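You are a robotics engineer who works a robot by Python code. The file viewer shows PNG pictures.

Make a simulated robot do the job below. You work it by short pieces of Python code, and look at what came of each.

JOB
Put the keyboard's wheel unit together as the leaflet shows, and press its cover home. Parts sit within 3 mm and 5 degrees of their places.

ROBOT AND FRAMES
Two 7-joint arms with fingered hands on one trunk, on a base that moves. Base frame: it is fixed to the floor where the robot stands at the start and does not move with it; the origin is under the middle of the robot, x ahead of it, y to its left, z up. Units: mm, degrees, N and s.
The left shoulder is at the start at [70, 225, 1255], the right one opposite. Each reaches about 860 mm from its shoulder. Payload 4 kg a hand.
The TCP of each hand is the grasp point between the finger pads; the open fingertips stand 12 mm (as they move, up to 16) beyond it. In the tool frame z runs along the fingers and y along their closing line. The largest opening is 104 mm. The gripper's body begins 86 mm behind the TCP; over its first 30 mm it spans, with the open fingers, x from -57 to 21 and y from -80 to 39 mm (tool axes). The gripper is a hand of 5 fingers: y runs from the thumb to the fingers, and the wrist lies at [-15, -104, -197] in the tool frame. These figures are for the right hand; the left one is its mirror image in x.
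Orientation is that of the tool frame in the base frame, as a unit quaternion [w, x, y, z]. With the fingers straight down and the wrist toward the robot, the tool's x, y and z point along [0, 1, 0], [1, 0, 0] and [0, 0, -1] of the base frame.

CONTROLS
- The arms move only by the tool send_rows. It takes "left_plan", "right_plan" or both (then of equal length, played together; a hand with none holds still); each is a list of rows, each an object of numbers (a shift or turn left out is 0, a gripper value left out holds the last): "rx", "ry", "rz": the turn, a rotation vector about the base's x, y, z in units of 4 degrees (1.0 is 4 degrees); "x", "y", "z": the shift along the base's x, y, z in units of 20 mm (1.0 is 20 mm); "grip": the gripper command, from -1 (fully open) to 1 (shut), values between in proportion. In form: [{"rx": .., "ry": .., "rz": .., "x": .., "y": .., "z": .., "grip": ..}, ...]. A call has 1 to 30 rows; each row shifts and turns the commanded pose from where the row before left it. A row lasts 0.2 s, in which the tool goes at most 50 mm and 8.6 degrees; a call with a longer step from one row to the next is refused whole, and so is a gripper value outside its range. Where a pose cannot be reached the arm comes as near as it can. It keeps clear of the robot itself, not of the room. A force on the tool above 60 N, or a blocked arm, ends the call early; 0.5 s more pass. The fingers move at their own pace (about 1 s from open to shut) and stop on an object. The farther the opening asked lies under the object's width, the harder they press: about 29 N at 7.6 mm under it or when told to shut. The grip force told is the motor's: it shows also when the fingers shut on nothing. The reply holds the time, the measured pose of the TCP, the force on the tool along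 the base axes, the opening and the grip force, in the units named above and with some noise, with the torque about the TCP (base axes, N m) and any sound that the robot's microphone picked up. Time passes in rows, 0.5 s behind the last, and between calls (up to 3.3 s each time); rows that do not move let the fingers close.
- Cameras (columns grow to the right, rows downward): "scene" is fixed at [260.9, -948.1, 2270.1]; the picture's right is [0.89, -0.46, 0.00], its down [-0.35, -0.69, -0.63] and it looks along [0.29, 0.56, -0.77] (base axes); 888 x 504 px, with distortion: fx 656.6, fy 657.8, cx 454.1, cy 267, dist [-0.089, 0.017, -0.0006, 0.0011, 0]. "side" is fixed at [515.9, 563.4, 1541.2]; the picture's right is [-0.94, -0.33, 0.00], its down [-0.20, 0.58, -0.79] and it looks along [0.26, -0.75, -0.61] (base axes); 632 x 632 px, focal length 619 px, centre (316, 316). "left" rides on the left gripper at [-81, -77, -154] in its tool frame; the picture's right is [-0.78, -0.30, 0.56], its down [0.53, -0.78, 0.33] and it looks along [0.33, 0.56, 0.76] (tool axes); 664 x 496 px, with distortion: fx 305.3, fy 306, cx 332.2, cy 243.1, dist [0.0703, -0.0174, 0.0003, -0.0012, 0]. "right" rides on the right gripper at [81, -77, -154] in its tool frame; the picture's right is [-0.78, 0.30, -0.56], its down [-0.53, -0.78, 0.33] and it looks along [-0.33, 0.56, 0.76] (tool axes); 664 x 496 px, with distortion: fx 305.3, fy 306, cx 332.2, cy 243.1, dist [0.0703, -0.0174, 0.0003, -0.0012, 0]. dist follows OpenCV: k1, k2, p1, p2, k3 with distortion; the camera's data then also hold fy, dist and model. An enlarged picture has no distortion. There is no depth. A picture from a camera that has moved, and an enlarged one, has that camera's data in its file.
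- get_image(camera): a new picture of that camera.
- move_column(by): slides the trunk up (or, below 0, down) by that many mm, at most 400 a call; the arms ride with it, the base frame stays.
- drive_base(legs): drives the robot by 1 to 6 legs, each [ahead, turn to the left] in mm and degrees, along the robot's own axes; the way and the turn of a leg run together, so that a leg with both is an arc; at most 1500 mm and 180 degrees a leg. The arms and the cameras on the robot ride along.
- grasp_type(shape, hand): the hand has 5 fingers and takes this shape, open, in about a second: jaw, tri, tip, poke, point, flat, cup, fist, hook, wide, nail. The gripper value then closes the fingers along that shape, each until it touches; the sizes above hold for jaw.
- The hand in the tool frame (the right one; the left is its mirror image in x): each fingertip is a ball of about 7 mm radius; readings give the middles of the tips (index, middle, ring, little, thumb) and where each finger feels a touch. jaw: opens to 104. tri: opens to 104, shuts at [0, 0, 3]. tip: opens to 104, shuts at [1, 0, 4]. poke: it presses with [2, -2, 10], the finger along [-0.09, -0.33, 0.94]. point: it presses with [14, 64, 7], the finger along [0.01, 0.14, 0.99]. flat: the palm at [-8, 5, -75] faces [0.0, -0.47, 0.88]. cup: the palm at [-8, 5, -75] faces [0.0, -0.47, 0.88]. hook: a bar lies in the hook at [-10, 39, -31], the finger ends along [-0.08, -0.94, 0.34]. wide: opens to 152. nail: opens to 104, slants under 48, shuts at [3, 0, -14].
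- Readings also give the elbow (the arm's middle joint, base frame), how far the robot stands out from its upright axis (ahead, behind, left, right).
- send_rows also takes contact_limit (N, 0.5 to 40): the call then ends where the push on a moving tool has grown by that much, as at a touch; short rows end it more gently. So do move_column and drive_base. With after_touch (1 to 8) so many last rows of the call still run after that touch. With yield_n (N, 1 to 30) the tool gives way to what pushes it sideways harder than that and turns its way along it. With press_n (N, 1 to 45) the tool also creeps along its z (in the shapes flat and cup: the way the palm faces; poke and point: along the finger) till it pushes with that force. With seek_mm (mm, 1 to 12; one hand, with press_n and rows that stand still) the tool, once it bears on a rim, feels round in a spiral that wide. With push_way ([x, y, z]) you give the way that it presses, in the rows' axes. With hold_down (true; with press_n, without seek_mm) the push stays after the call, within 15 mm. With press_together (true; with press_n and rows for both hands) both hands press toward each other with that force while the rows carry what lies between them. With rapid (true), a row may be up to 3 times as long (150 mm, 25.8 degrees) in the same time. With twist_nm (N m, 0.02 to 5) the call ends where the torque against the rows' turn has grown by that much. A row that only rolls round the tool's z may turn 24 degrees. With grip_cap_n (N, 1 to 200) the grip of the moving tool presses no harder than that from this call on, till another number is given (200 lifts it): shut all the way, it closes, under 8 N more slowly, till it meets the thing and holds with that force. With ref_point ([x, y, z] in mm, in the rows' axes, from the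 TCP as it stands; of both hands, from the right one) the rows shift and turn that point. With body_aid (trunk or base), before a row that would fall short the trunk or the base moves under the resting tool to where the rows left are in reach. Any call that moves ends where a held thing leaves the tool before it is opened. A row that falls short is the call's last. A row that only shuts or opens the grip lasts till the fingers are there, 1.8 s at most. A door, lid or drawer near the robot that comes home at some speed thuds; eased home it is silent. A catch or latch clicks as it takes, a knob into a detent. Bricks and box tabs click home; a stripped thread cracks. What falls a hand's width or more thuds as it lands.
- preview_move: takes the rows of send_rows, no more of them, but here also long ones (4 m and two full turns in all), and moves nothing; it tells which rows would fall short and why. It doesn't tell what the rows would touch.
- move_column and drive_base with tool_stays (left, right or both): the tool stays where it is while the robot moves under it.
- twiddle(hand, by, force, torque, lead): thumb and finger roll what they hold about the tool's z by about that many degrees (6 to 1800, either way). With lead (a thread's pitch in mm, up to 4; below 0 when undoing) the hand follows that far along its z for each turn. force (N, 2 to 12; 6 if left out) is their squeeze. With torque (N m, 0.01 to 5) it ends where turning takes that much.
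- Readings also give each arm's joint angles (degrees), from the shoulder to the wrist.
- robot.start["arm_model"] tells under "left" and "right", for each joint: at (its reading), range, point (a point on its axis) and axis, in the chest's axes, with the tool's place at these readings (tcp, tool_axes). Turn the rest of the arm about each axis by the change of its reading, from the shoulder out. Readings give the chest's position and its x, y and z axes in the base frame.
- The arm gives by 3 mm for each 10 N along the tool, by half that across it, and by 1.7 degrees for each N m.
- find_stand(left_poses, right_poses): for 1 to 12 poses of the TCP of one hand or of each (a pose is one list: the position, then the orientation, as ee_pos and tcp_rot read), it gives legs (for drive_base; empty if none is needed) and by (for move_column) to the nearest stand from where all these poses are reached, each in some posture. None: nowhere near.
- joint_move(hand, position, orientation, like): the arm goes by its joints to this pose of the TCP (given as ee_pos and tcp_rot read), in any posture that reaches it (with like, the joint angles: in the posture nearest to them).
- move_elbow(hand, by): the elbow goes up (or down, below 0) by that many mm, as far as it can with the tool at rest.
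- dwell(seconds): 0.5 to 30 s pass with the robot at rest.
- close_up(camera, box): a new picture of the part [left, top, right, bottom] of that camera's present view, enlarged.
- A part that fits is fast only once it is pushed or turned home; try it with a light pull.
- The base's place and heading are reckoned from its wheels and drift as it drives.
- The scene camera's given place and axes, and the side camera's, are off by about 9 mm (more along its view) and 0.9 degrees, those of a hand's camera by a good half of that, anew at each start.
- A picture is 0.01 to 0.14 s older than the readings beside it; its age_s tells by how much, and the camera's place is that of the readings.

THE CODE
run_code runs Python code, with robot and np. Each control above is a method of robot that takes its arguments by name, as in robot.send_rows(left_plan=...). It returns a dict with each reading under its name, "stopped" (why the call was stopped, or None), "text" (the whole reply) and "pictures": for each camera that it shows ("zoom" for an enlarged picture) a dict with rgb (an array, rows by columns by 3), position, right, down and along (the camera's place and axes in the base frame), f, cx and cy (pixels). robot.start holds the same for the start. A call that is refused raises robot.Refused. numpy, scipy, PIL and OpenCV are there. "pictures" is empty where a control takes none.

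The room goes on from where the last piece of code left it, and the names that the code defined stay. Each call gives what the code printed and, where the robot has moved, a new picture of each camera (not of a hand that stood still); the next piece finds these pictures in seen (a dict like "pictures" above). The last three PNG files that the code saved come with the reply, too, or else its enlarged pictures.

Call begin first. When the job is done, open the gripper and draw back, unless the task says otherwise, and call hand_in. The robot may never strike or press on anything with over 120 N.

Request:
begin()

```text
The code runs in /workdir/runs/start0.
time_s: 0.0
left_ee_pos: [593.3, 143.1, 1220.9]
left_tcp_rot: [0.001, 0.706, 0.708, 0.0]
left_force: [0.3, -0.1, 0.0]
left_wrist_torque: [-0.02, 0.0, -0.01]
left_width: 103.7
left_grip_force: 0.0
left_shape: jaw
left_fingertips: [[-6.4, 58.6, 2.4], [12.1, 59.0, 3.9], [28.9, 60.0, -0.4], [43.4, 56.6, -19.3], [0.4, -58.9, 1.6]]
left_joint angles: [103.3, 37.7, -79.2, 97.0, 71.1, -88.3, 57.9]
left_elbow: [335.4, 413.4, 1322.4]
right_ee_pos: [561.4, -220.6, 1112.6]
right_tcp_rot: [0.0, 0.707, 0.707, 0.0]
right_force: [0.0, -0.2, -0.4]
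right_wrist_torque: [0.0, 0.0, -0.01]
right_width: 103.8
right_grip_force: 0.1
right_shape: jaw
right_fingertips: [[5.9, 58.2, 2.7], [-9.6, 59.2, 3.4], [-28.0, 58.4, -0.3], [-42.6, 57.1, -18.5], [0.0, -58.6, 1.9]]
right_joint angles: [70.0, 49.5, -54.1, 112.1, -125.4, 91.3, -129.3]
right_elbow: [288.3, -464.9, 1187.0]
trunk travel left (down, up): [-750.0, 190.0]
robot x, y, heading: [-1.0, -0.2, 0.1]
stands out: [670.0, 270.0, 483.0, 544.0]
chest position: [1.3, 0.2, 1255.7]
chest axes: [[1.0, 0.0, -0.0002], [0.0, 1.0, 0.0], [0.0002, 0.0, 1.0]]
at 0 s; pictures: scene, right, left, side
```

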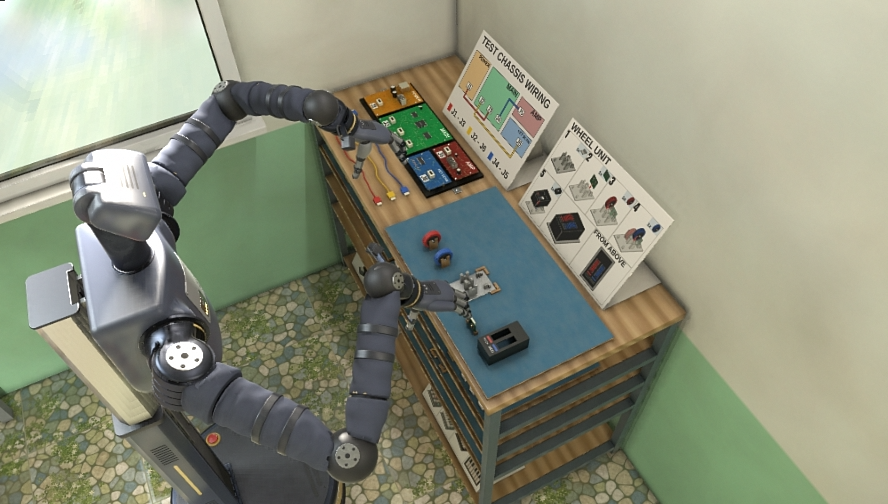

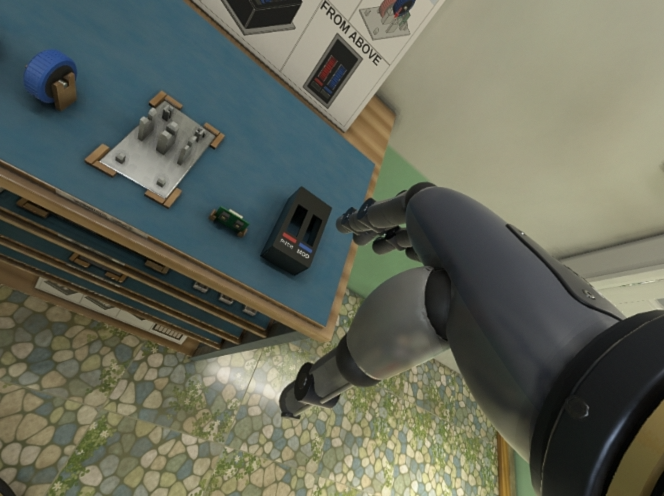

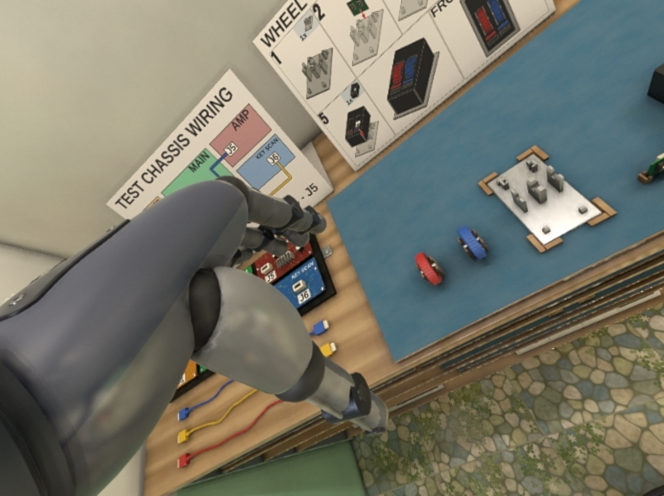

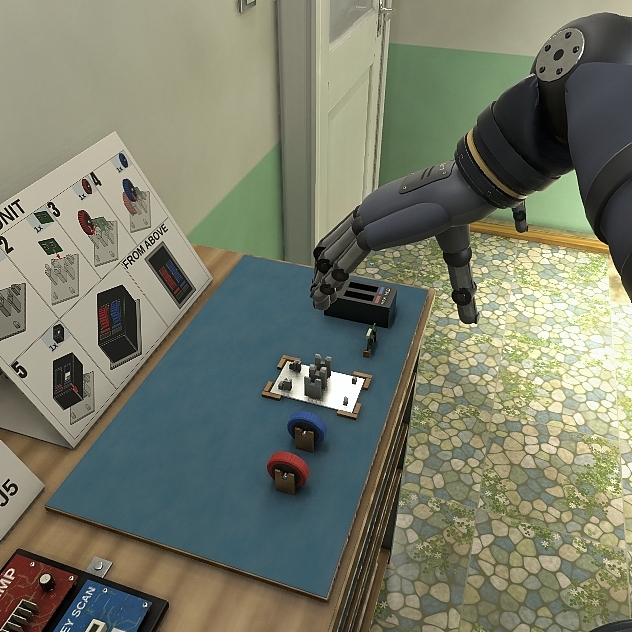

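```python
r=robot.close_up(camera="scene", box=[510,110,690,320])
r=robot.close_up(camera="side", box=[0,120,220,450])
r=robot.close_up(camera="side", box=[240,260,420,510])
print(robot.start.keys())
print(robot.start["arm_model"])
```

```text
dict_keys(['stopped', 'text', 'time_s', 'left_ee_pos', 'left_tcp_rot', 'left_force', 'left_wrist_torque', 'left_width', 'left_grip_force', 'left_shape', 'left_fingertips', 'left_joint angles', 'left_elbow', 'right_ee_pos', 'right_tcp_rot', 'right_force', 'right_wrist_torque', 'right_width', 'right_grip_force', 'right_shape', 'right_fingertips', 'right_joint angles', 'right_elbow', 'trunk travel left (down, up)', 'robot x, y, heading', 'stands out', 'chest position', 'chest axes', 'pictures', 'arm_model'])
{'left': {'at': [103.32, 37.67, -79.16, 96.97, 71.1, -88.31, 57.88], 'range': [[-66.0, 170.0], [-23.0, 147.0], [-147.0, 147.0], [2.0, 144.0], [-164.0, 164.0], [-115.0, 115.0], [-172.0, 172.0]], 'point': [[69.7, 155.0, 0.1], [69.7, 225.0, 0.1], [146.0, 285.5, 18.1], [334.7, 411.2, 66.7], [395.3, 337.5, 100.6], [488.7, 159.2, 163.2], [521.8, 159.2, 119.3]], 'axis': [[0.0, -1.0, 0.0], [-0.2306, 0.0, 0.9731], [-0.7702, -0.6111, -0.1825], [0.3384, -0.1489, -0.9292], [-0.4432, 0.8458, -0.297], [-0.6757, -0.5329, -0.5093], [-0.6018, -0.0001, 0.7987]], 'slides': [False, False, False, False, False, False, False], 'tcp': [593.2, 144.2, -34.0], 'tool_axes': [[-0.0012, 1.0, -0.0007], [1.0, 0.0012, 0.0], [0.0, -0.0007, -1.0]]}, 'right': {'at': [70.01, 49.49, -54.08, 112.11, -125.36, 91.3, -129.31], 'range': [[-66.0, 170.0], [-23.0, 147.0], [-147.0, 147.0], [2.0, 144.0], [-164.0, 164.0], [-115.0, 115.0], [-172.0, 172.0]], 'point': [[69.7, -155.0, 0.1], [69.7, -225.0, 0.1], [130.2, -300.2, -21.9], [286.8, -465.3, -66.3], [352.8, -398.7, -28.2],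 [456.5, -235.7, 56.0], [489.6, -235.7, 12.1]], 'axis': [[0.0, -1.0, 0.0], [-0.3416, 0.0, -0.9399], [0.6105, -0.7603, -0.2219], [-0.1426, -0.381, 0.9135], [0.492, 0.7736, 0.3995], [-0.6179, 0.6335, -0.4657], [0.6019, 0.0002, -0.7985]], 'slides': [False, False, False, False, False, False, False], 'tcp': [561.0, -220.6, -141.3], 'tool_axes': [[-0.0002, 1.0, 0.0001], [1.0, 0.0002, 0.0001], [0.0001, 0.0001, -1.0]]}}
at 0 s; pictures: 002_zoom.png, 003_zoom.png, 004_zoom.png
```

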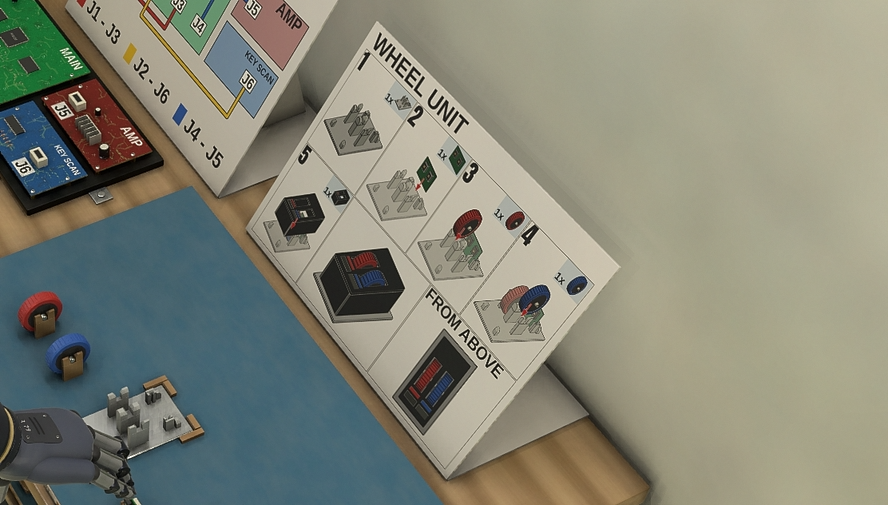

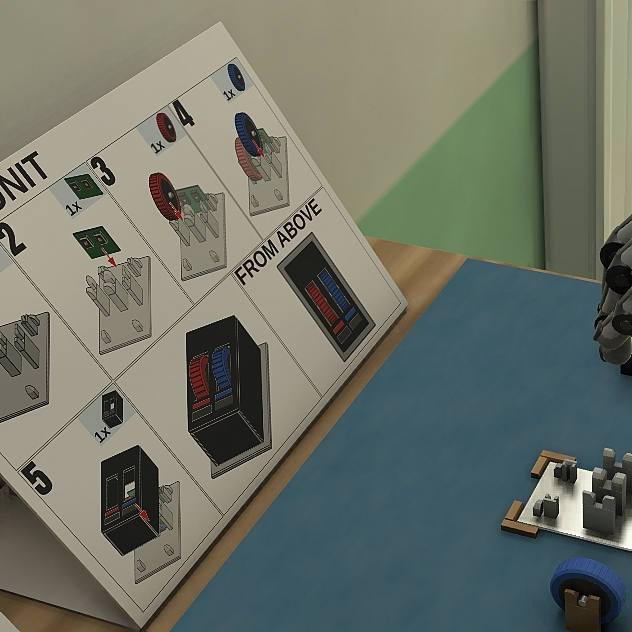

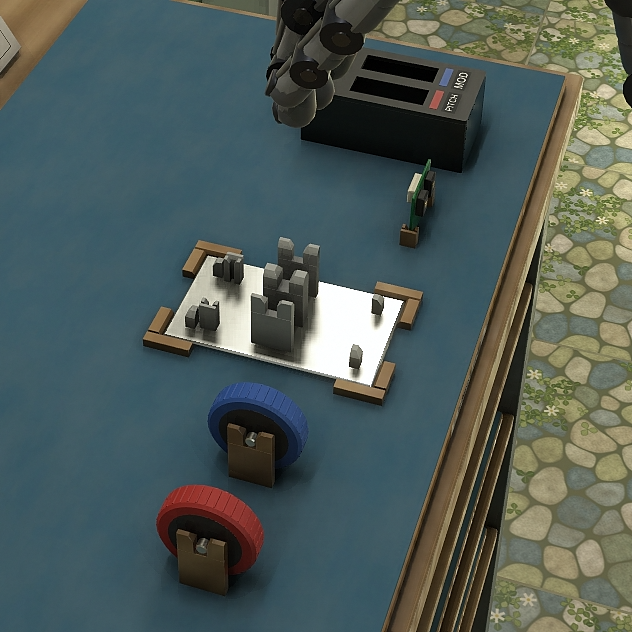

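```python
r=robot.close_up(camera="side", box=[15,195,120,310])
r=robot.close_up(camera="side", box=[70,140,190,265])
r=robot.close_up(camera="side", box=[30,310,135,430])
```

```text
at 0 s; pictures: 005_zoom.png, 006_zoom.png, 007_zoom.png
```

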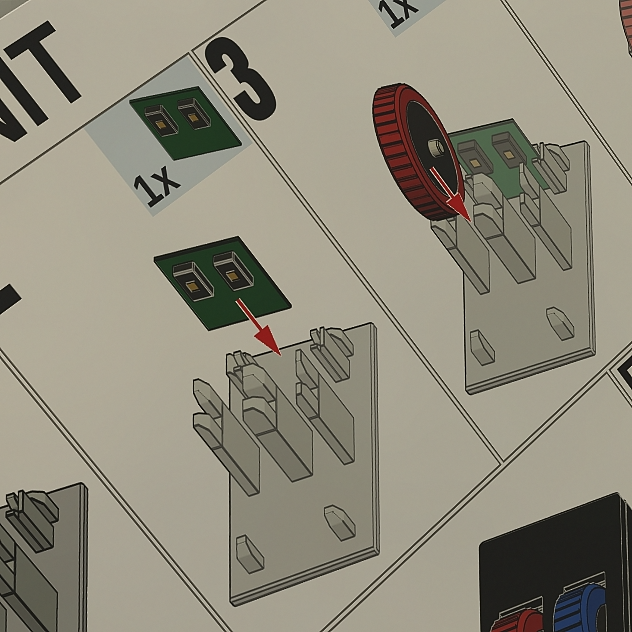

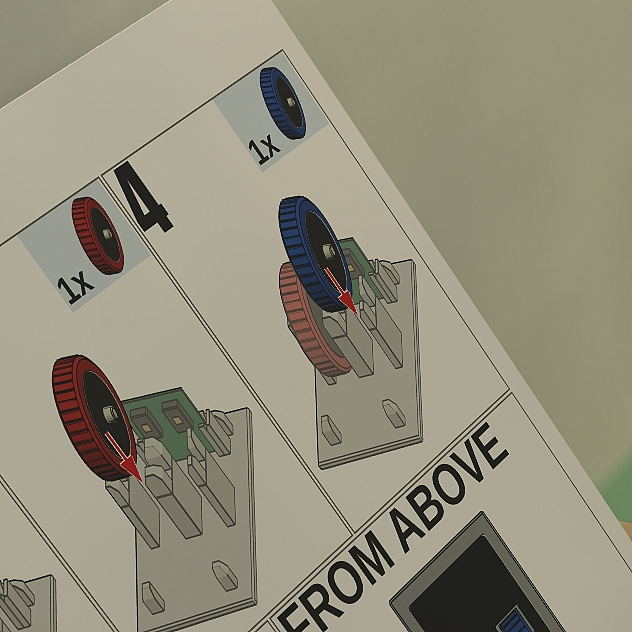

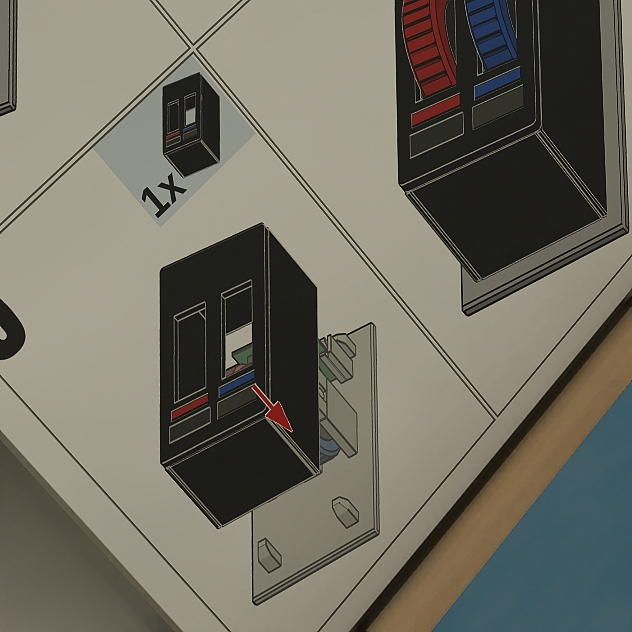

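```python
r=robot.close_up(camera="side", box=[260,325,390,430])
r=robot.close_up(camera="right", box=[80,80,260,250])
r=robot.close_up(camera="left", box=[270,0,480,170])
```

```text
at 0 s; pictures: 008_zoom.png, 009_zoom.png, 010_zoom.png
```

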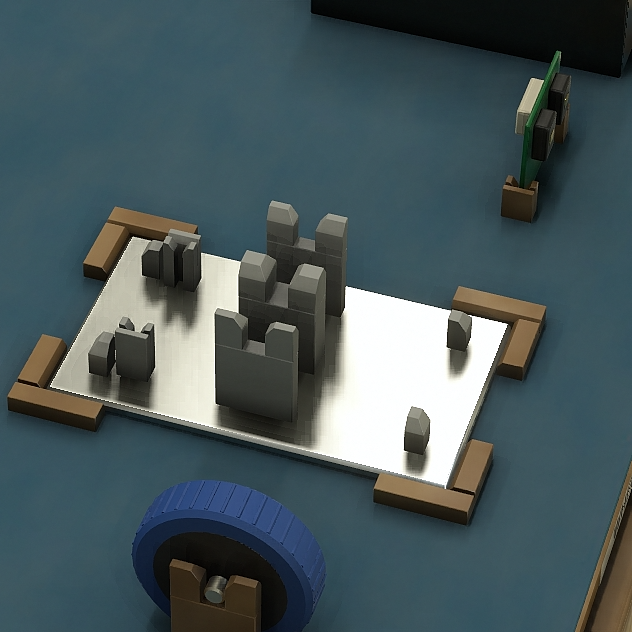

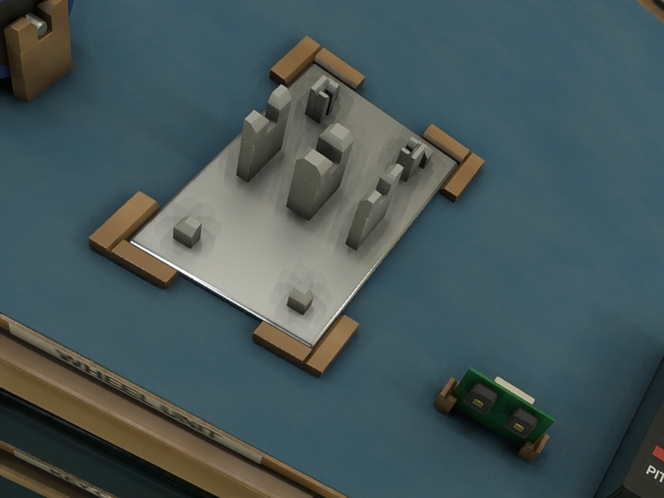

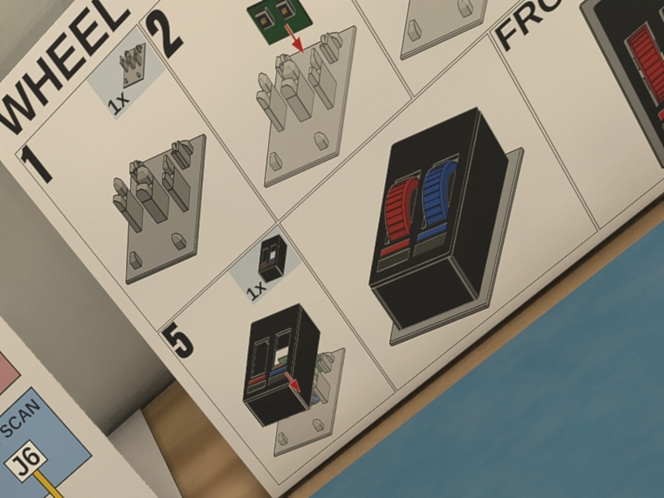

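```python
import cv2, json, pickle
from scipy.spatial.transform import Rotation as Rot
from PIL import Image
for k,p in robot.start["pictures"].items():
    print(k,{a:(b if a!='rgb' else b.shape) for a,b in p.items()})
print({a:(b if a!='rgb' else b.shape) for a,b in r["pictures"]["zoom"].items()})
print(r.keys())
def Kd(p):
    K=np.array([[p['f'],0,p['cx']],[0,p.get('fy',p['f']),p['cy']],[0,0,1.]])
    d=np.array(p.get('dist',[0,0,0,0,0]) or [0]*5,float)
    return K,d
def Rc(p): return np.array([p['right'],p['down'],p['along']],float).T
def ray(p,uv):
    K,d=Kd(p)
    n=cv2.undistortPoints(np.array([[uv]],float),K,d)[0,0]
    v=Rc(p)@np.array([n[0],n[1],1.]); return np.array(p['position'],float),v/np.linalg.norm(v)
def proj(p,X):
    K,d=Kd(p); X=np.atleast_2d(np.array(X,float))
    c=(X-np.array(p['position']))@Rc(p)
    return cv2.projectPoints(c,np.zeros(3),np.zeros(3),K,d)[0][:,0]
def tri(obs):
    A=np.zeros((3,3));b=np.zeros(3)
    rs=[ray(p,uv) for p,uv in obs]
    for o,v in rs:
        M=np.eye(3)-np.outer(v,v);A+=M;b+=M@o
    X=np.linalg.solve(A,b)
    return X,[round(float(np.linalg.norm(np.cross(X-o,v))),1) for o,v in rs]
def onz(p,uv,z):
    o,v=ray(p,uv); return o+v*(z-o[2])/v[2]
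np.set_printoptions(precision=2,suppress=True,linewidth=150)
S=robot.start["pictures"]
print('near-left corner',tri([(S['right'],(101,161)),(S['left'],(543,245)),(S['side'],(352,414))]))
print('near-right corner',tri([(S['right'],(167,198)),(S['left'],(603,211)),(S['side'],(364,378))]))
print('far-left corner',tri([(S['right'],(163,98)),(S['left'],(487,183)),(S['side'],(270,392))]))
print('far-right corner',tri([(S['right'],(215,135)),(S['left'],(535,154)),(S['side'],(287,361))]))
```

```text
scene {'position': array([ 260.9, -948.1, 2270.1]), 'right': array([ 0.8901, -0.4558,  0.    ]), 'down': array([-0.353 , -0.6893, -0.6327]), 'along': array([ 0.2884,  0.5631, -0.7744]), 'f': 656.6, 'cx': 454.1, 'cy': 267.0, 'fy': 657.8, 'dist': array([-0.089 ,  0.017 , -0.0006,  0.0011,  0.    ]), 'model': 'radial', 'age_s': 0.049, 'rgb': (504, 888, 3)}
right {'position': array([ 485.7, -140.5, 1267.5]), 'right': array([ 0.296 , -0.7757,  0.5574]), 'down': array([-0.777 , -0.5349, -0.3319]), 'along': array([ 0.5557, -0.3349, -0.761 ]), 'f': 305.3, 'cx': 332.2, 'cy': 243.1, 'fy': 306.0, 'dist': array([ 0.0703, -0.0174,  0.0003, -0.0012,  0.    ]), 'model': 'radial', 'age_s': 0.047, 'rgb': (496, 664, 3)}
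left {'position': array([ 516.2,   62.6, 1374.7]), 'right': array([-0.2951, -0.7765, -0.5568]), 'down': array([-0.7771,  0.5341, -0.3329]), 'along': array([ 0.5558,  0.3344, -0.761 ]), 'f': 305.3, 'cx': 332.2, 'cy': 243.1, 'fy': 306.0, 'dist': array([ 0.0703, -0.0174,  0.0003, -0.0012,  0.    ]), 'model': 'radial', 'age_s': 0.045, 'rgb': (496, 664, 3)}
side {'position': array([ 515.9,  563.4, 1541.2]), 'right': array([-0.9444, -0.3287,  0.    ]), 'down': array([-0.2013,  0.5784, -0.7905]), 'along': array([ 0.2598, -0.7466, -0.6125]), 'f': 618.8, 'cx': 316.0, 'cy': 316.0, 'age_s': 0.036, 'rgb': (632, 632, 3)}
{'position': array([ 516.2,   62.6, 1374.7]), 'right': array([-0.2951, -0.7765, -0.5568]), 'down': array([-0.7771,  0.5341, -0.3329]), 'along': array([ 0.5558,  0.3344, -0.761 ]), 'f': 935.0, 'cx': 203.7, 'cy': 717.5, 'age_s': 0.045, 'rgb': (498, 664, 3)}
dict_keys(['stopped', 'text', '3.06 times; it has an f, cx and cy of its own', 'pictures'])
Traceback (most recent call last):
  File "code4", line 33, in <module>
    print('near-left corner',tri([(S['right'],(101,161)),(S['left'],(543,245)),(S['side'],(352,414))]))
                             ~~~^^^^^^^^^^^^^^^^^^^^^^^^^^^^^^^^^^^^^^^^^^^^^^^^^^^^^^^^^^^^^^^^^^^^^^
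  File "code4", line 24, in tri
    rs=[ray(p,uv) for p,uv in obs]
        ~~~^^^^^^
  File "code4", line 15, in ray
    K,d=Kd(p)
        ~~^^^
  File "code4", line 11, in Kd
    d=np.array(p.get('dist',[0,0,0,0,0]) or [0]*5,float)
               ^^^^^^^^^^^^^^^^^^^^^^^^^^^^^^^^^^
ValueError: The truth value of an array with more than one element is ambiguous. Use a.any() or a.all()
at 0 s; pictures: none, as the robot has not moved
```

```python
def Kd(p):
    K=np.array([[p['f'],0,p['cx']],[0,p.get('fy',p['f']),p['cy']],[0,0,1.]])
    d=np.array(p['dist'],float) if 'dist' in p else np.zeros(5)
    return K,d
print('near-left corner',tri([(S['right'],(101,161)),(S['left'],(543,245)),(S['side'],(352,414))]))
print('near-right corner',tri([(S['right'],(167,198)),(S['left'],(603,211)),(S['side'],(364,378))]))
print('far-left corner',tri([(S['right'],(163,98)),(S['left'],(487,183)),(S['side'],(270,392))]))
print('far-right corner',tri([(S['right'],(215,135)),(S['left'],(535,154)),(S['side'],(287,361))]))
print('blue',tri([(S['right'],(51,77)),(S['left'],(472,243)),(S['side'],(307,431))]))
print('red',tri([(S['left'],(429,268)),(S['side'],(288,471))]))
print('board',tri([(S['right'],(230,220)),(S['side'],(371,338)),(S['left'],(656,166))]))
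print('cover',tri([(S['right'],(287,237)),(S['side'],(377,299)),(S['scene'],(489,347))]))
```

```text
near-left corner (array([664.19, -15.83, 906.15]), [2.5, 3.4, 0.9])
near-right corner (array([665.78, -85.87, 911.25]), [0.7, 2.3, 1.7])
far-left corner (array([783.52, -12.1 , 911.53]), [1.6, 1.6, 3.1])
far-right corner (array([783.61, -81.51, 911.7 ]), [1.0, 3.0, 3.9])
blue (array([704.31,  53.81, 929.55]), [0.9, 2.5, 1.8])
red (array([702.66, 123.46, 932.26]), [2.6, 2.6])
board (array([ 675.5 , -150.7 ,  930.49]), [3.7, 3.9, 6.5])
cover (array([ 700.57, -234.15,  941.38]), [13.2, 12.3, 17.4])
at 0 s; pictures: none, as the robot has not moved
```

```python
q0=[0,0.7071,0.7071,0]
print(robot.find_stand(right_poses=[[780,-47,935]+q0,[675,-150,935]+q0,[703,123,935]+q0,[720,-260,930]+q0,[780,-47,1050]+q0,[703,123,1050]+q0])['text'])
for uv in [(330,598),(435,290),(46,508),(245,255)]:
    print(onz(S['side'],uv,905))
for uv in [(72,447),(213,277)]:
    print('leaflet',onz(S['side'],uv,900))
print(onz(S['scene'],(487,412),900),onz(S['scene'],(686,314),900))
```

```text
legs: [[0.0, 26.6], [167.7, 0.0], [0.0, -26.6]]
by: 0.0
[611.84 242.64 905.  ]
[ 611.06 -352.66  905.  ]
[967.89 249.14 905.  ]
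[ 977.66 -348.11  905.  ]
leaflet [1000.65  156.78  900.  ]
leaflet [1005.55 -266.58  900.  ]
[ 642.87 -367.58  900.  ] [1230.73 -362.43  900.  ]
at 0 s; pictures: scene, side
```

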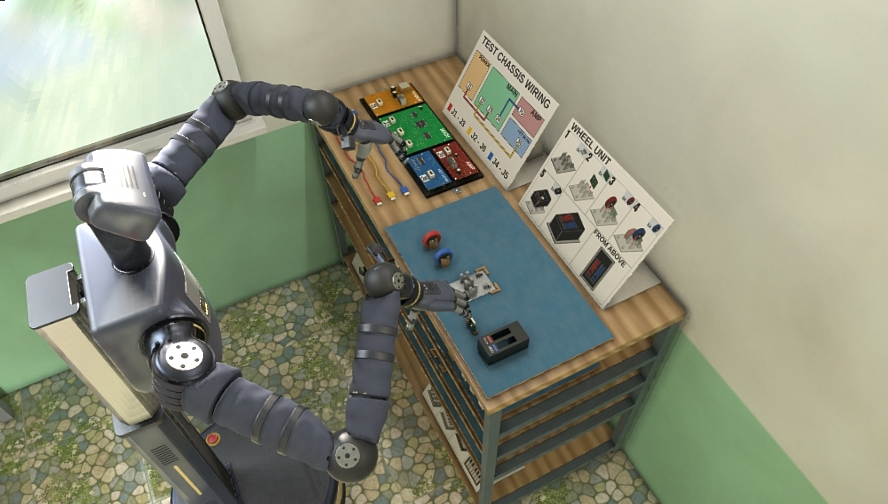

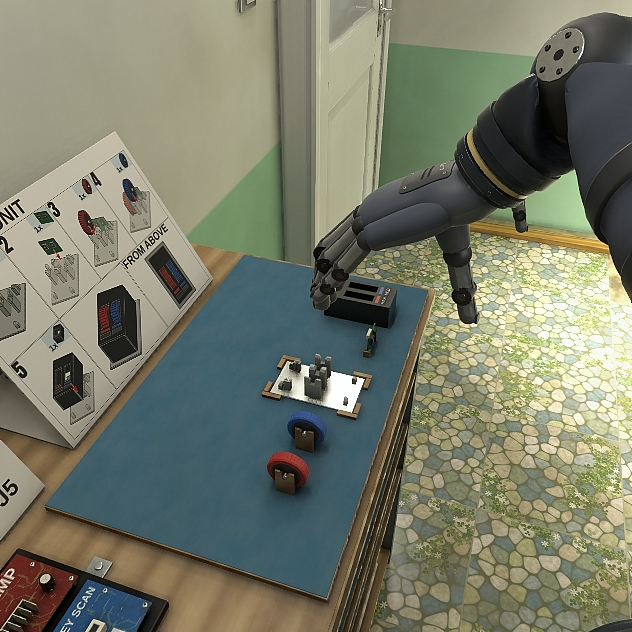

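```python
r=robot.drive_base(legs=[[170,0]])
print(r['text'])
print(robot.find_stand(right_poses=[[780,-47,935]+q0,[675,-150,935]+q0,[703,123,935]+q0,[720,-260,930]+q0,[780,-47,1050]+q0,[703,123,1050]+q0])['text'])
```

```text
time_s: 1.6
left_ee_pos: [761.8, 142.9, 1222.5]
left_tcp_rot: [0.002, 0.708, 0.707, 0.0]
left_force: [-0.8, -1.3, 0.7]
left_wrist_torque: [-0.01, -0.06, 0.01]
left_width: 103.8
left_grip_force: 0.1
left_shape: jaw
left_fingertips: [[-6.4, 58.6, 2.4], [12.1, 59.0, 3.9], [28.9, 60.0, -0.4], [43.4, 56.6, -19.3], [0.4, -58.9, 1.6]]
left_joint angles: [103.3, 37.7, -79.1, 97.0, 71.1, -88.3, 57.9]
left_elbow: [507.8, 410.2, 1322.4]
right_ee_pos: [730.7, -220.7, 1116.4]
right_tcp_rot: [0.001, 0.707, 0.707, 0.001]
right_force: [-0.4, 0.8, -0.1]
right_wrist_torque: [0.05, -0.04, -0.02]
right_width: 103.7
right_grip_force: 0.1
right_shape: jaw
right_fingertips: [[5.9, 58.2, 2.7], [-9.6, 59.2, 3.4], [-28.0, 58.4, -0.3], [-42.6, 57.1, -18.5], [0.0, -58.6, 1.9]]
right_joint angles: [70.0, 49.5, -54.1, 112.1, -125.3, 91.3, -129.3]
right_elbow: [461.1, -467.8, 1190.1]
trunk travel left (down, up): [-750.0, 190.0]
robot x, y, heading: [170.2, 0.4, -0.1]
stands out: [666.0, 270.0, 483.0, 544.0]
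chest position: [169.1, -0.6, 1255.3]
chest axes: [[1.0, -0.0004, 0.0033], [0.0004, 1.0, -0.0001], [-0.0033, 0.0001, 1.0]]
legs: []
by: 0.0
at 2 s; pictures: scene, right, left, side
```

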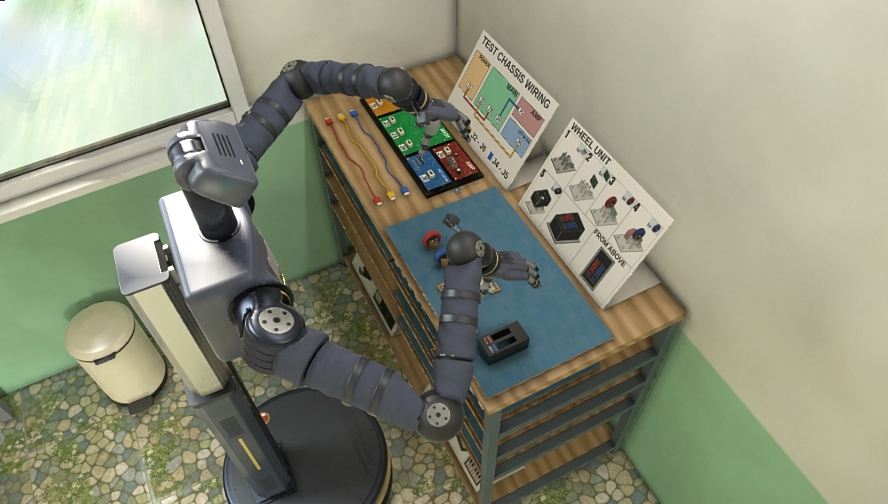

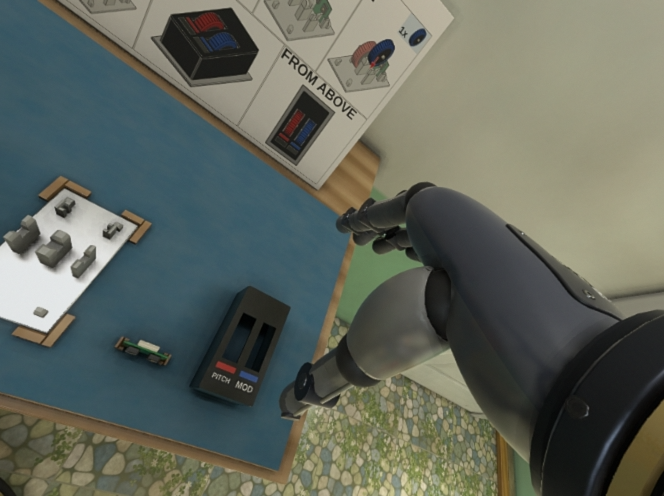

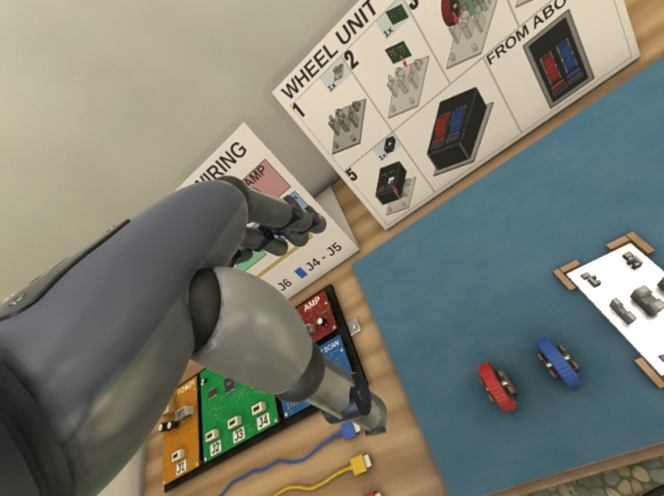

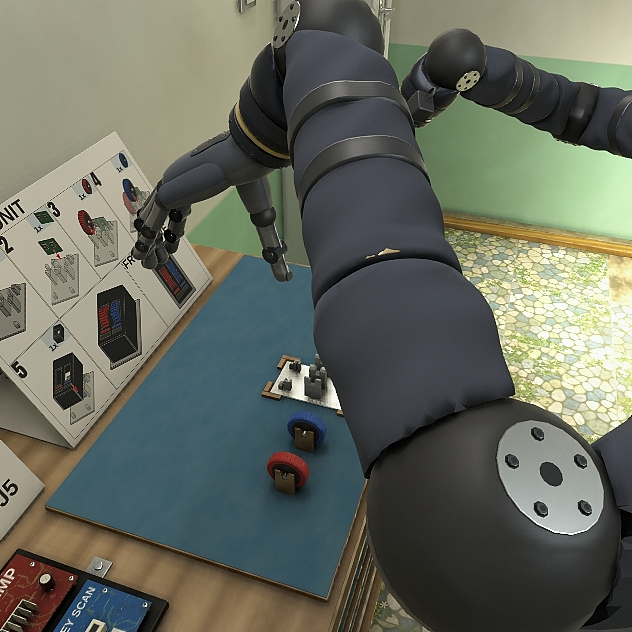

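```python
ST={}
def upd(r):
    for k,v in r.items():
        if k not in('pictures','text'): ST[k]=v
    return r
def q2R(q): return Rot.from_quat([q[1],q[2],q[3],q[0]])
def R2q(R):
    q=R.as_quat(); return [float(q[3]),float(q[0]),float(q[1]),float(q[2])]
R0=q2R(q0)
def state():
    return upd(robot.dwell(seconds=0.5))
def pose(h): return np.array(ST[h+'_ee_pos'],float),q2R(ST[h+'_tcp_rot'])
def mkrows(d,rv=(0,0,0),step=30,astep=6,n=None,grip=None):
    d=np.array(d,float);rv=np.array(rv,float)
    if n is None: n=int(max(1,np.ceil(np.linalg.norm(d)/step),np.ceil(np.linalg.norm(rv)/astep)))
    row=dict(x=float(d[0]/n/20),y=float(d[1]/n/20),z=float(d[2]/n/20),rx=float(rv[0]/n/4),ry=float(rv[1]/n/4),rz=float(rv[2]/n/4))
    if grip is not None: row['grip']=float(grip)
    return [dict(row) for _ in range(n)]
def send(h,rows,**kw):
    r=None
    for i in range(0,len(rows),30):
        r=upd(robot.send_rows(**{h+'_plan':rows[i:i+30]},**kw))
        if r['stopped']: print('STOPPED:',r['stopped']);break
    return r
def brief(h):
    p,R=pose(h)
    print(h,'pos',p,'rot-R0',np.degrees((R*R0.inv()).as_rotvec()),'F',ST[h+'_force'],'T',ST[h+'_wrist_torque'],'w',ST[h+'_width'],'gf',ST[h+'_grip_force'])
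def plan(h,P=None,R=None,**kw):
    p,Rn=pose(h)
    d=np.zeros(3) if P is None else np.array(P,float)-p
    rv=np.zeros(3) if R is None else np.degrees((R*Rn.inv()).as_rotvec())
    return mkrows(d,rv,**kw)
def goto(h,P=None,R=None,step=30,astep=6,**kw):
    r=send(h,plan(h,P,R,step=step,astep=astep),**kw); return r
def rel(h,d,rv=(0,0,0),step=30,astep=6,n=None,**kw):
    return send(h,mkrows(d,rv,step,astep,n),**kw)
def prev(h,P=None,R=None):
    print(robot.preview_move(**{h+'_plan':plan(h,P,R,step=45,astep=8)[:30]})['text'])
state()
prev('left',[700,300,1100],R0)
r=goto('left',[700,300,1100],R0)
print(r['text']); print(r['pictures'].keys())
```

```text
every row is in reach
left fingertips at the last pose, as now bent (base frame): [[759.0, 294.0, 1098.0], [760.0, 311.0, 1097.0], [761.0, 328.0, 1101.0], [758.0, 343.0, 1120.0], [642.0, 300.0, 1099.0]]
time_s: 4.1
left_ee_pos: [701.5, 297.4, 1100.4]
left_tcp_rot: [0.0, 0.707, 0.707, 0.0]
left_force: [0.5, -0.6, -0.7]
left_wrist_torque: [-0.02, 0.01, -0.01]
left_width: 103.8
left_grip_force: 0.0
left_shape: jaw
left_fingertips: [[-6.4, 58.6, 2.4], [12.1, 59.0, 3.9], [28.9, 60.0, -0.4], [43.4, 56.6, -19.3], [0.4, -58.9, 1.6]]
left_joint angles: [88.9, 69.9, -81.1, 117.3, 65.5, -72.3, 50.2]
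left_elbow: [374.6, 527.4, 1257.9]
right_ee_pos: [733.7, -222.2, 1114.8]
right_tcp_rot: [0.0, 0.706, 0.708, 0.0]
right_force: [-0.3, 0.3, -0.1]
right_wrist_torque: [0.0, 0.02, -0.02]
right_width: 103.7
right_grip_force: 0.1
right_shape: jaw
right_fingertips: [[5.9, 58.2, 2.7], [-9.6, 59.2, 3.4], [-28.0, 58.4, -0.3], [-42.6, 57.1, -18.5], [0.0, -58.6, 1.9]]
right_joint angles: [69.8, 49.5, -54.2, 112.1, -125.6, 91.1, -129.3]
right_elbow: [457.2, -468.3, 1187.7]
left joints allow a turn about the tool's z of: [200.0, -140.0]
trunk travel left (down, up): [-750.0, 190.0]
robot x, y, heading: [170.3, 0.4, -0.1]
stands out: [638.0, 270.0, 598.0, 544.0]
chest position: [172.2, -0.8, 1257.6]
chest axes: [[1.0, -0.0003, -0.0005], [0.0003, 1.0, 0.0005], [0.0005, -0.0005, 1.0]]
dict_keys([])
at 4 s; pictures: scene, right, left, side
```

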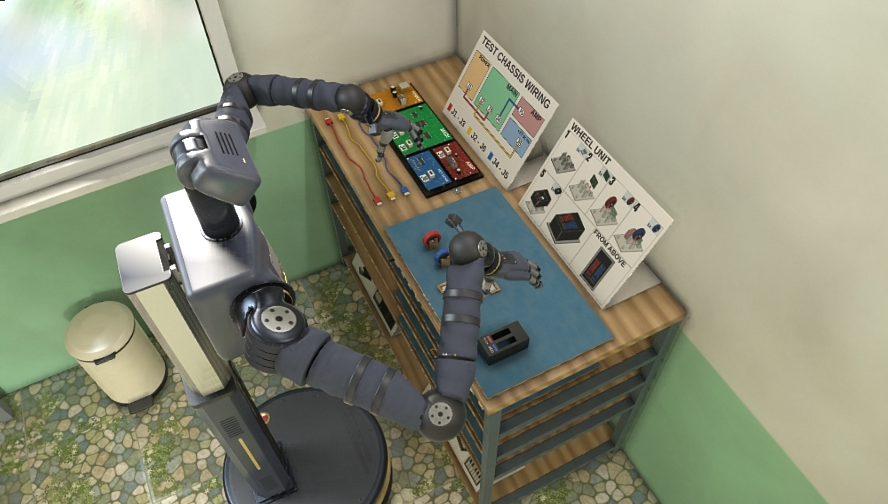

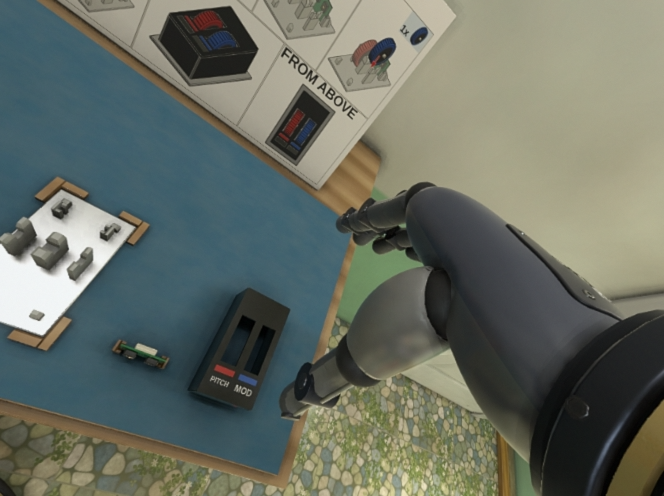

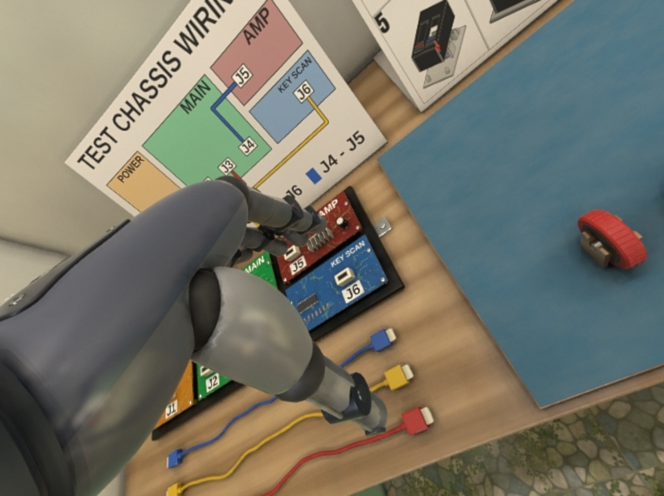

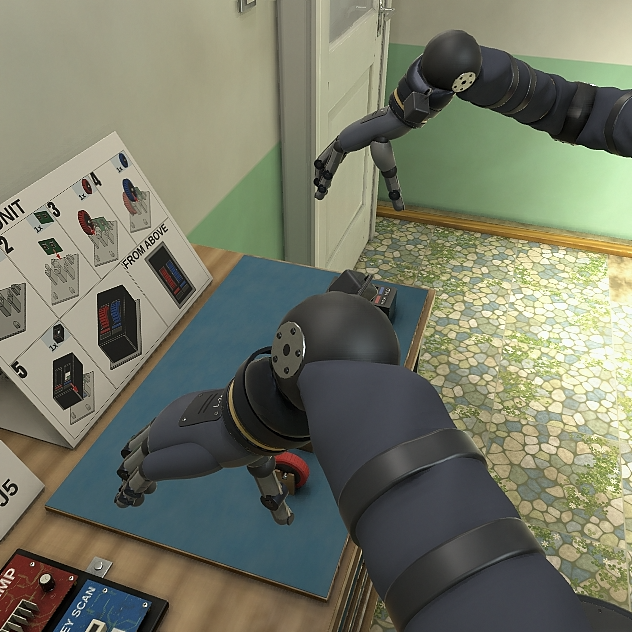

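```python
r=goto('left',[690,450,1080],R0); brief('left')
r=goto('right',[700,-110,1020],R0)
L=[]
for i in range(6):
    state(); L.append(list(ST['right_ee_pos'])+list(np.degrees((q2R(ST['right_tcp_rot'])*R0.inv()).as_rotvec())))
print(np.array(L))
for i in range(3):
    r=robot.get_image(camera='right'); p=r['pictures']['right']; print(p['position'],p['along']*100,p['right']*100)
print(r.keys(), r['text'])
def zoom(cam,X,half=60,base=None):
    if base is None: base=robot.get_image(camera=cam)['pictures'][cam]
    u,v=proj(base,X)[0]; H,W=base['rgb'].shape[:2]
    hw=half; hh=half*H/W
    u=min(max(u,hw),W-hw); v=min(max(v,hh),H-hh)
    return robot.close_up(camera=cam,box=[int(u-hw),int(v-hh),int(u+hw),int(v+hh)])['pictures']['zoom']
z=zoom('right',[724,-47,920],110)
```

```text
left pos [ 689.9  452.1 1079.8] rot-R0 [-0.08  0.08  0.  ] F [0.2, -0.3, 0.0] T [0.0, -0.01, 0.01] w 103.8 gf 0.0
[[ 699.4  -111.1  1018.1     0.      0.      0.16]
 [ 699.4  -111.   1018.      0.      0.      0.16]
 [ 699.4  -110.9  1018.      0.      0.      0.16]
 [ 699.4  -110.9  1018.1     0.      0.      0.16]
 [ 699.4  -111.   1018.      0.      0.      0.16]
 [ 699.4  -111.   1018.      0.      0.      0.16]]
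[ 622.8  -28.8 1171.8] [ 55.65 -33.53 -76.01] [ 29.54 -77.53  55.83]
[ 622.8  -28.8 1171.8] [ 55.65 -33.53 -76.01] [ 29.54 -77.53  55.83]
[ 622.8  -28.8 1171.8] [ 55.65 -33.53 -76.01] [ 29.54 -77.53  55.83]
dict_keys(['stopped', 'text', 'taken', 'pictures']) taken
at 11 s; pictures: scene, right, left, side, 032_zoom.png
```

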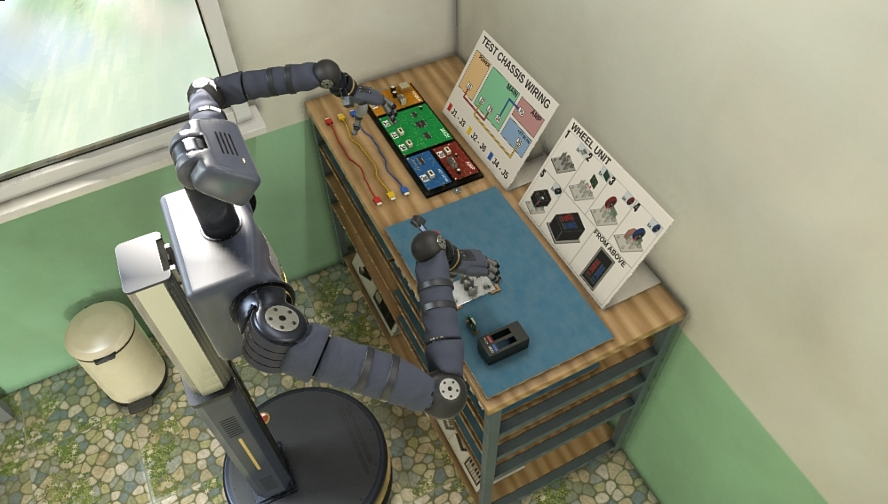

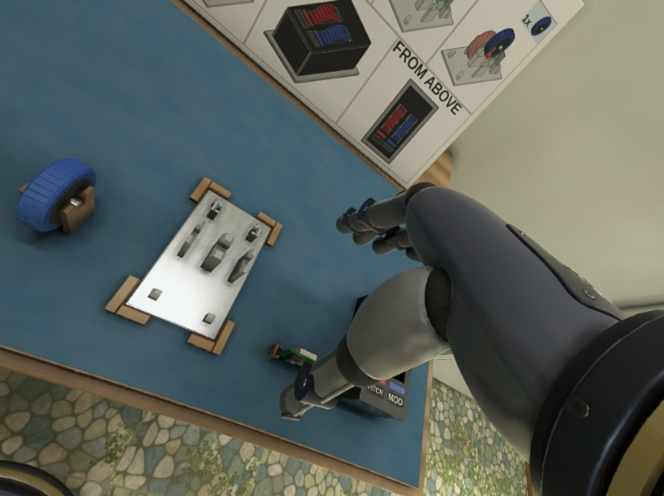

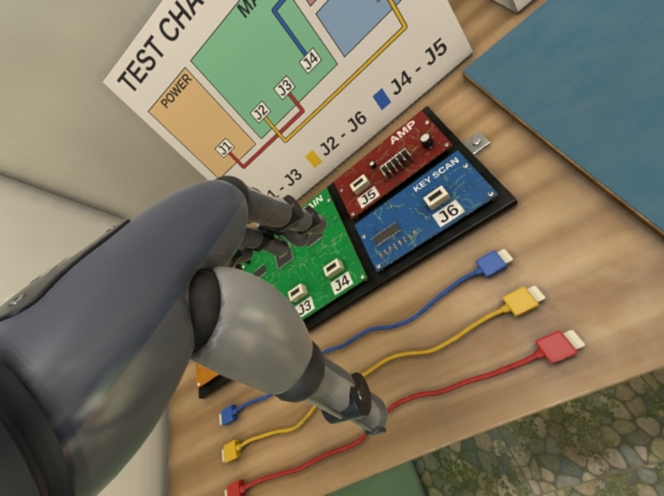

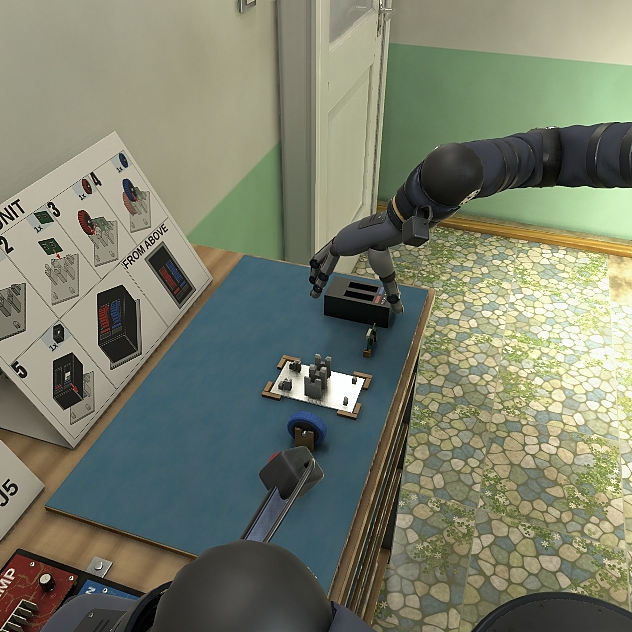

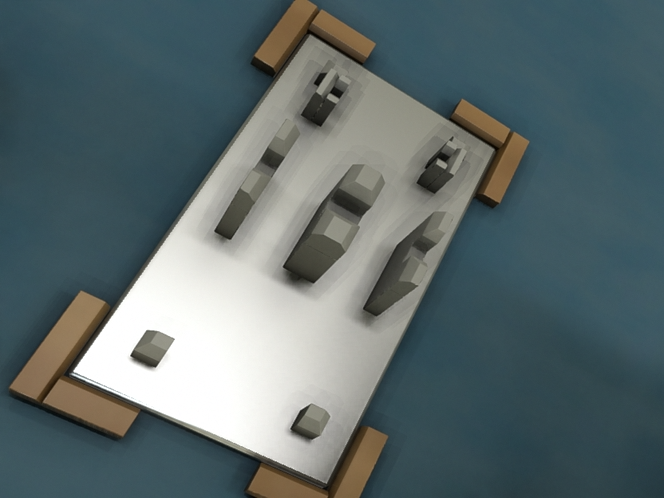

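```python
import time
V=[]
def Rv(x,y,z): return Rot.from_rotvec(np.radians([x,y,z]))*R0
def snap(h,targets):
    state()
    base=robot.get_image(camera=h)['pictures'][h]
    v=dict(h=h,pose=pose(h),base=base,z=[zoom(h,X,half,base) for X,half in targets])
    V.append(v); return v
T=[([724,-47,920],110),([680,-150,925],56),([715,-240,930],100),([704,85,930],110)]
t0=time.time()
views=[([700,-110,1020],Rv(0,0,0)),([690,-190,1020],Rv(0,0,0)),([780,-190,1020],Rv(0,0,0)),([790,-70,1020],Rv(0,0,0)),([720,20,1030],Rv(0,0,0)),([680,-100,1100],Rv(0,0,0))]
for P,R in views:
    r=goto('right',P,R); brief('right'); snap('right',T)
print(time.time()-t0)
def sheet(ims,name,cols=3,scale=1.0):
    h=max(i.shape[0] for i in ims);w=max(i.shape[1] for i in ims)
    rows=(len(ims)+cols-1)//cols
    out=np.zeros((rows*h,cols*w,3),np.uint8)
    for k,i in enumerate(ims): out[(k//cols)*h:(k//cols)*h+i.shape[0],(k%cols)*w:(k%cols)*w+i.shape[1]]=i
    if scale!=1: out=cv2.resize(out,None,fx=scale,fy=scale,interpolation=cv2.INTER_AREA)
    Image.fromarray(out).save(name)
sheet([v['base']['rgb'] for v in V],'a.png',3)
sheet([v['z'][0]['rgb'] for v in V],'b.png',3)
```

```text
right pos [ 701.  -109.  1020.9] rot-R0 [ 0.08 -0.08 -0.49] F [-0.6, 0.4, 1.0] T [0.03, -0.02, 0.0] w 103.7 gf 0.1
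right pos [ 688.8 -189.5 1018.8] rot-R0 [ 0.08 -0.24  0.16] F [-0.4, 0.1, -0.4] T [0.01, -0.02, 0.0] w 103.7 gf 0.2
right pos [ 780.2 -191.  1020.4] rot-R0 [-0.08  0.24  0.  ] F [0.2, 0.9, -0.9] T [0.02, 0.0, 0.0] w 103.7 gf 0.2
right pos [ 789.9  -69.6 1020.8] rot-R0 [0. 0. 0.] F [0.2, 0.1, 0.5] T [0.03, 0.0, -0.03] w 103.7 gf 0.1
right pos [ 721.    19.5 1030. ] rot-R0 [0. 0. 0.] F [0.3, -0.3, -0.8] T [-0.02, 0.01, 0.0] w 103.7 gf 0.0
right pos [ 678.3  -98.3 1099.5] rot-R0 [0.08 0.08 0.  ] F [0.4, 0.5, 0.1] T [-0.06, 0.01, -0.02] w 103.7 gf 0.1
49.16941833496094
at 21 s; pictures: scene, right, side, a.png, b.png
```

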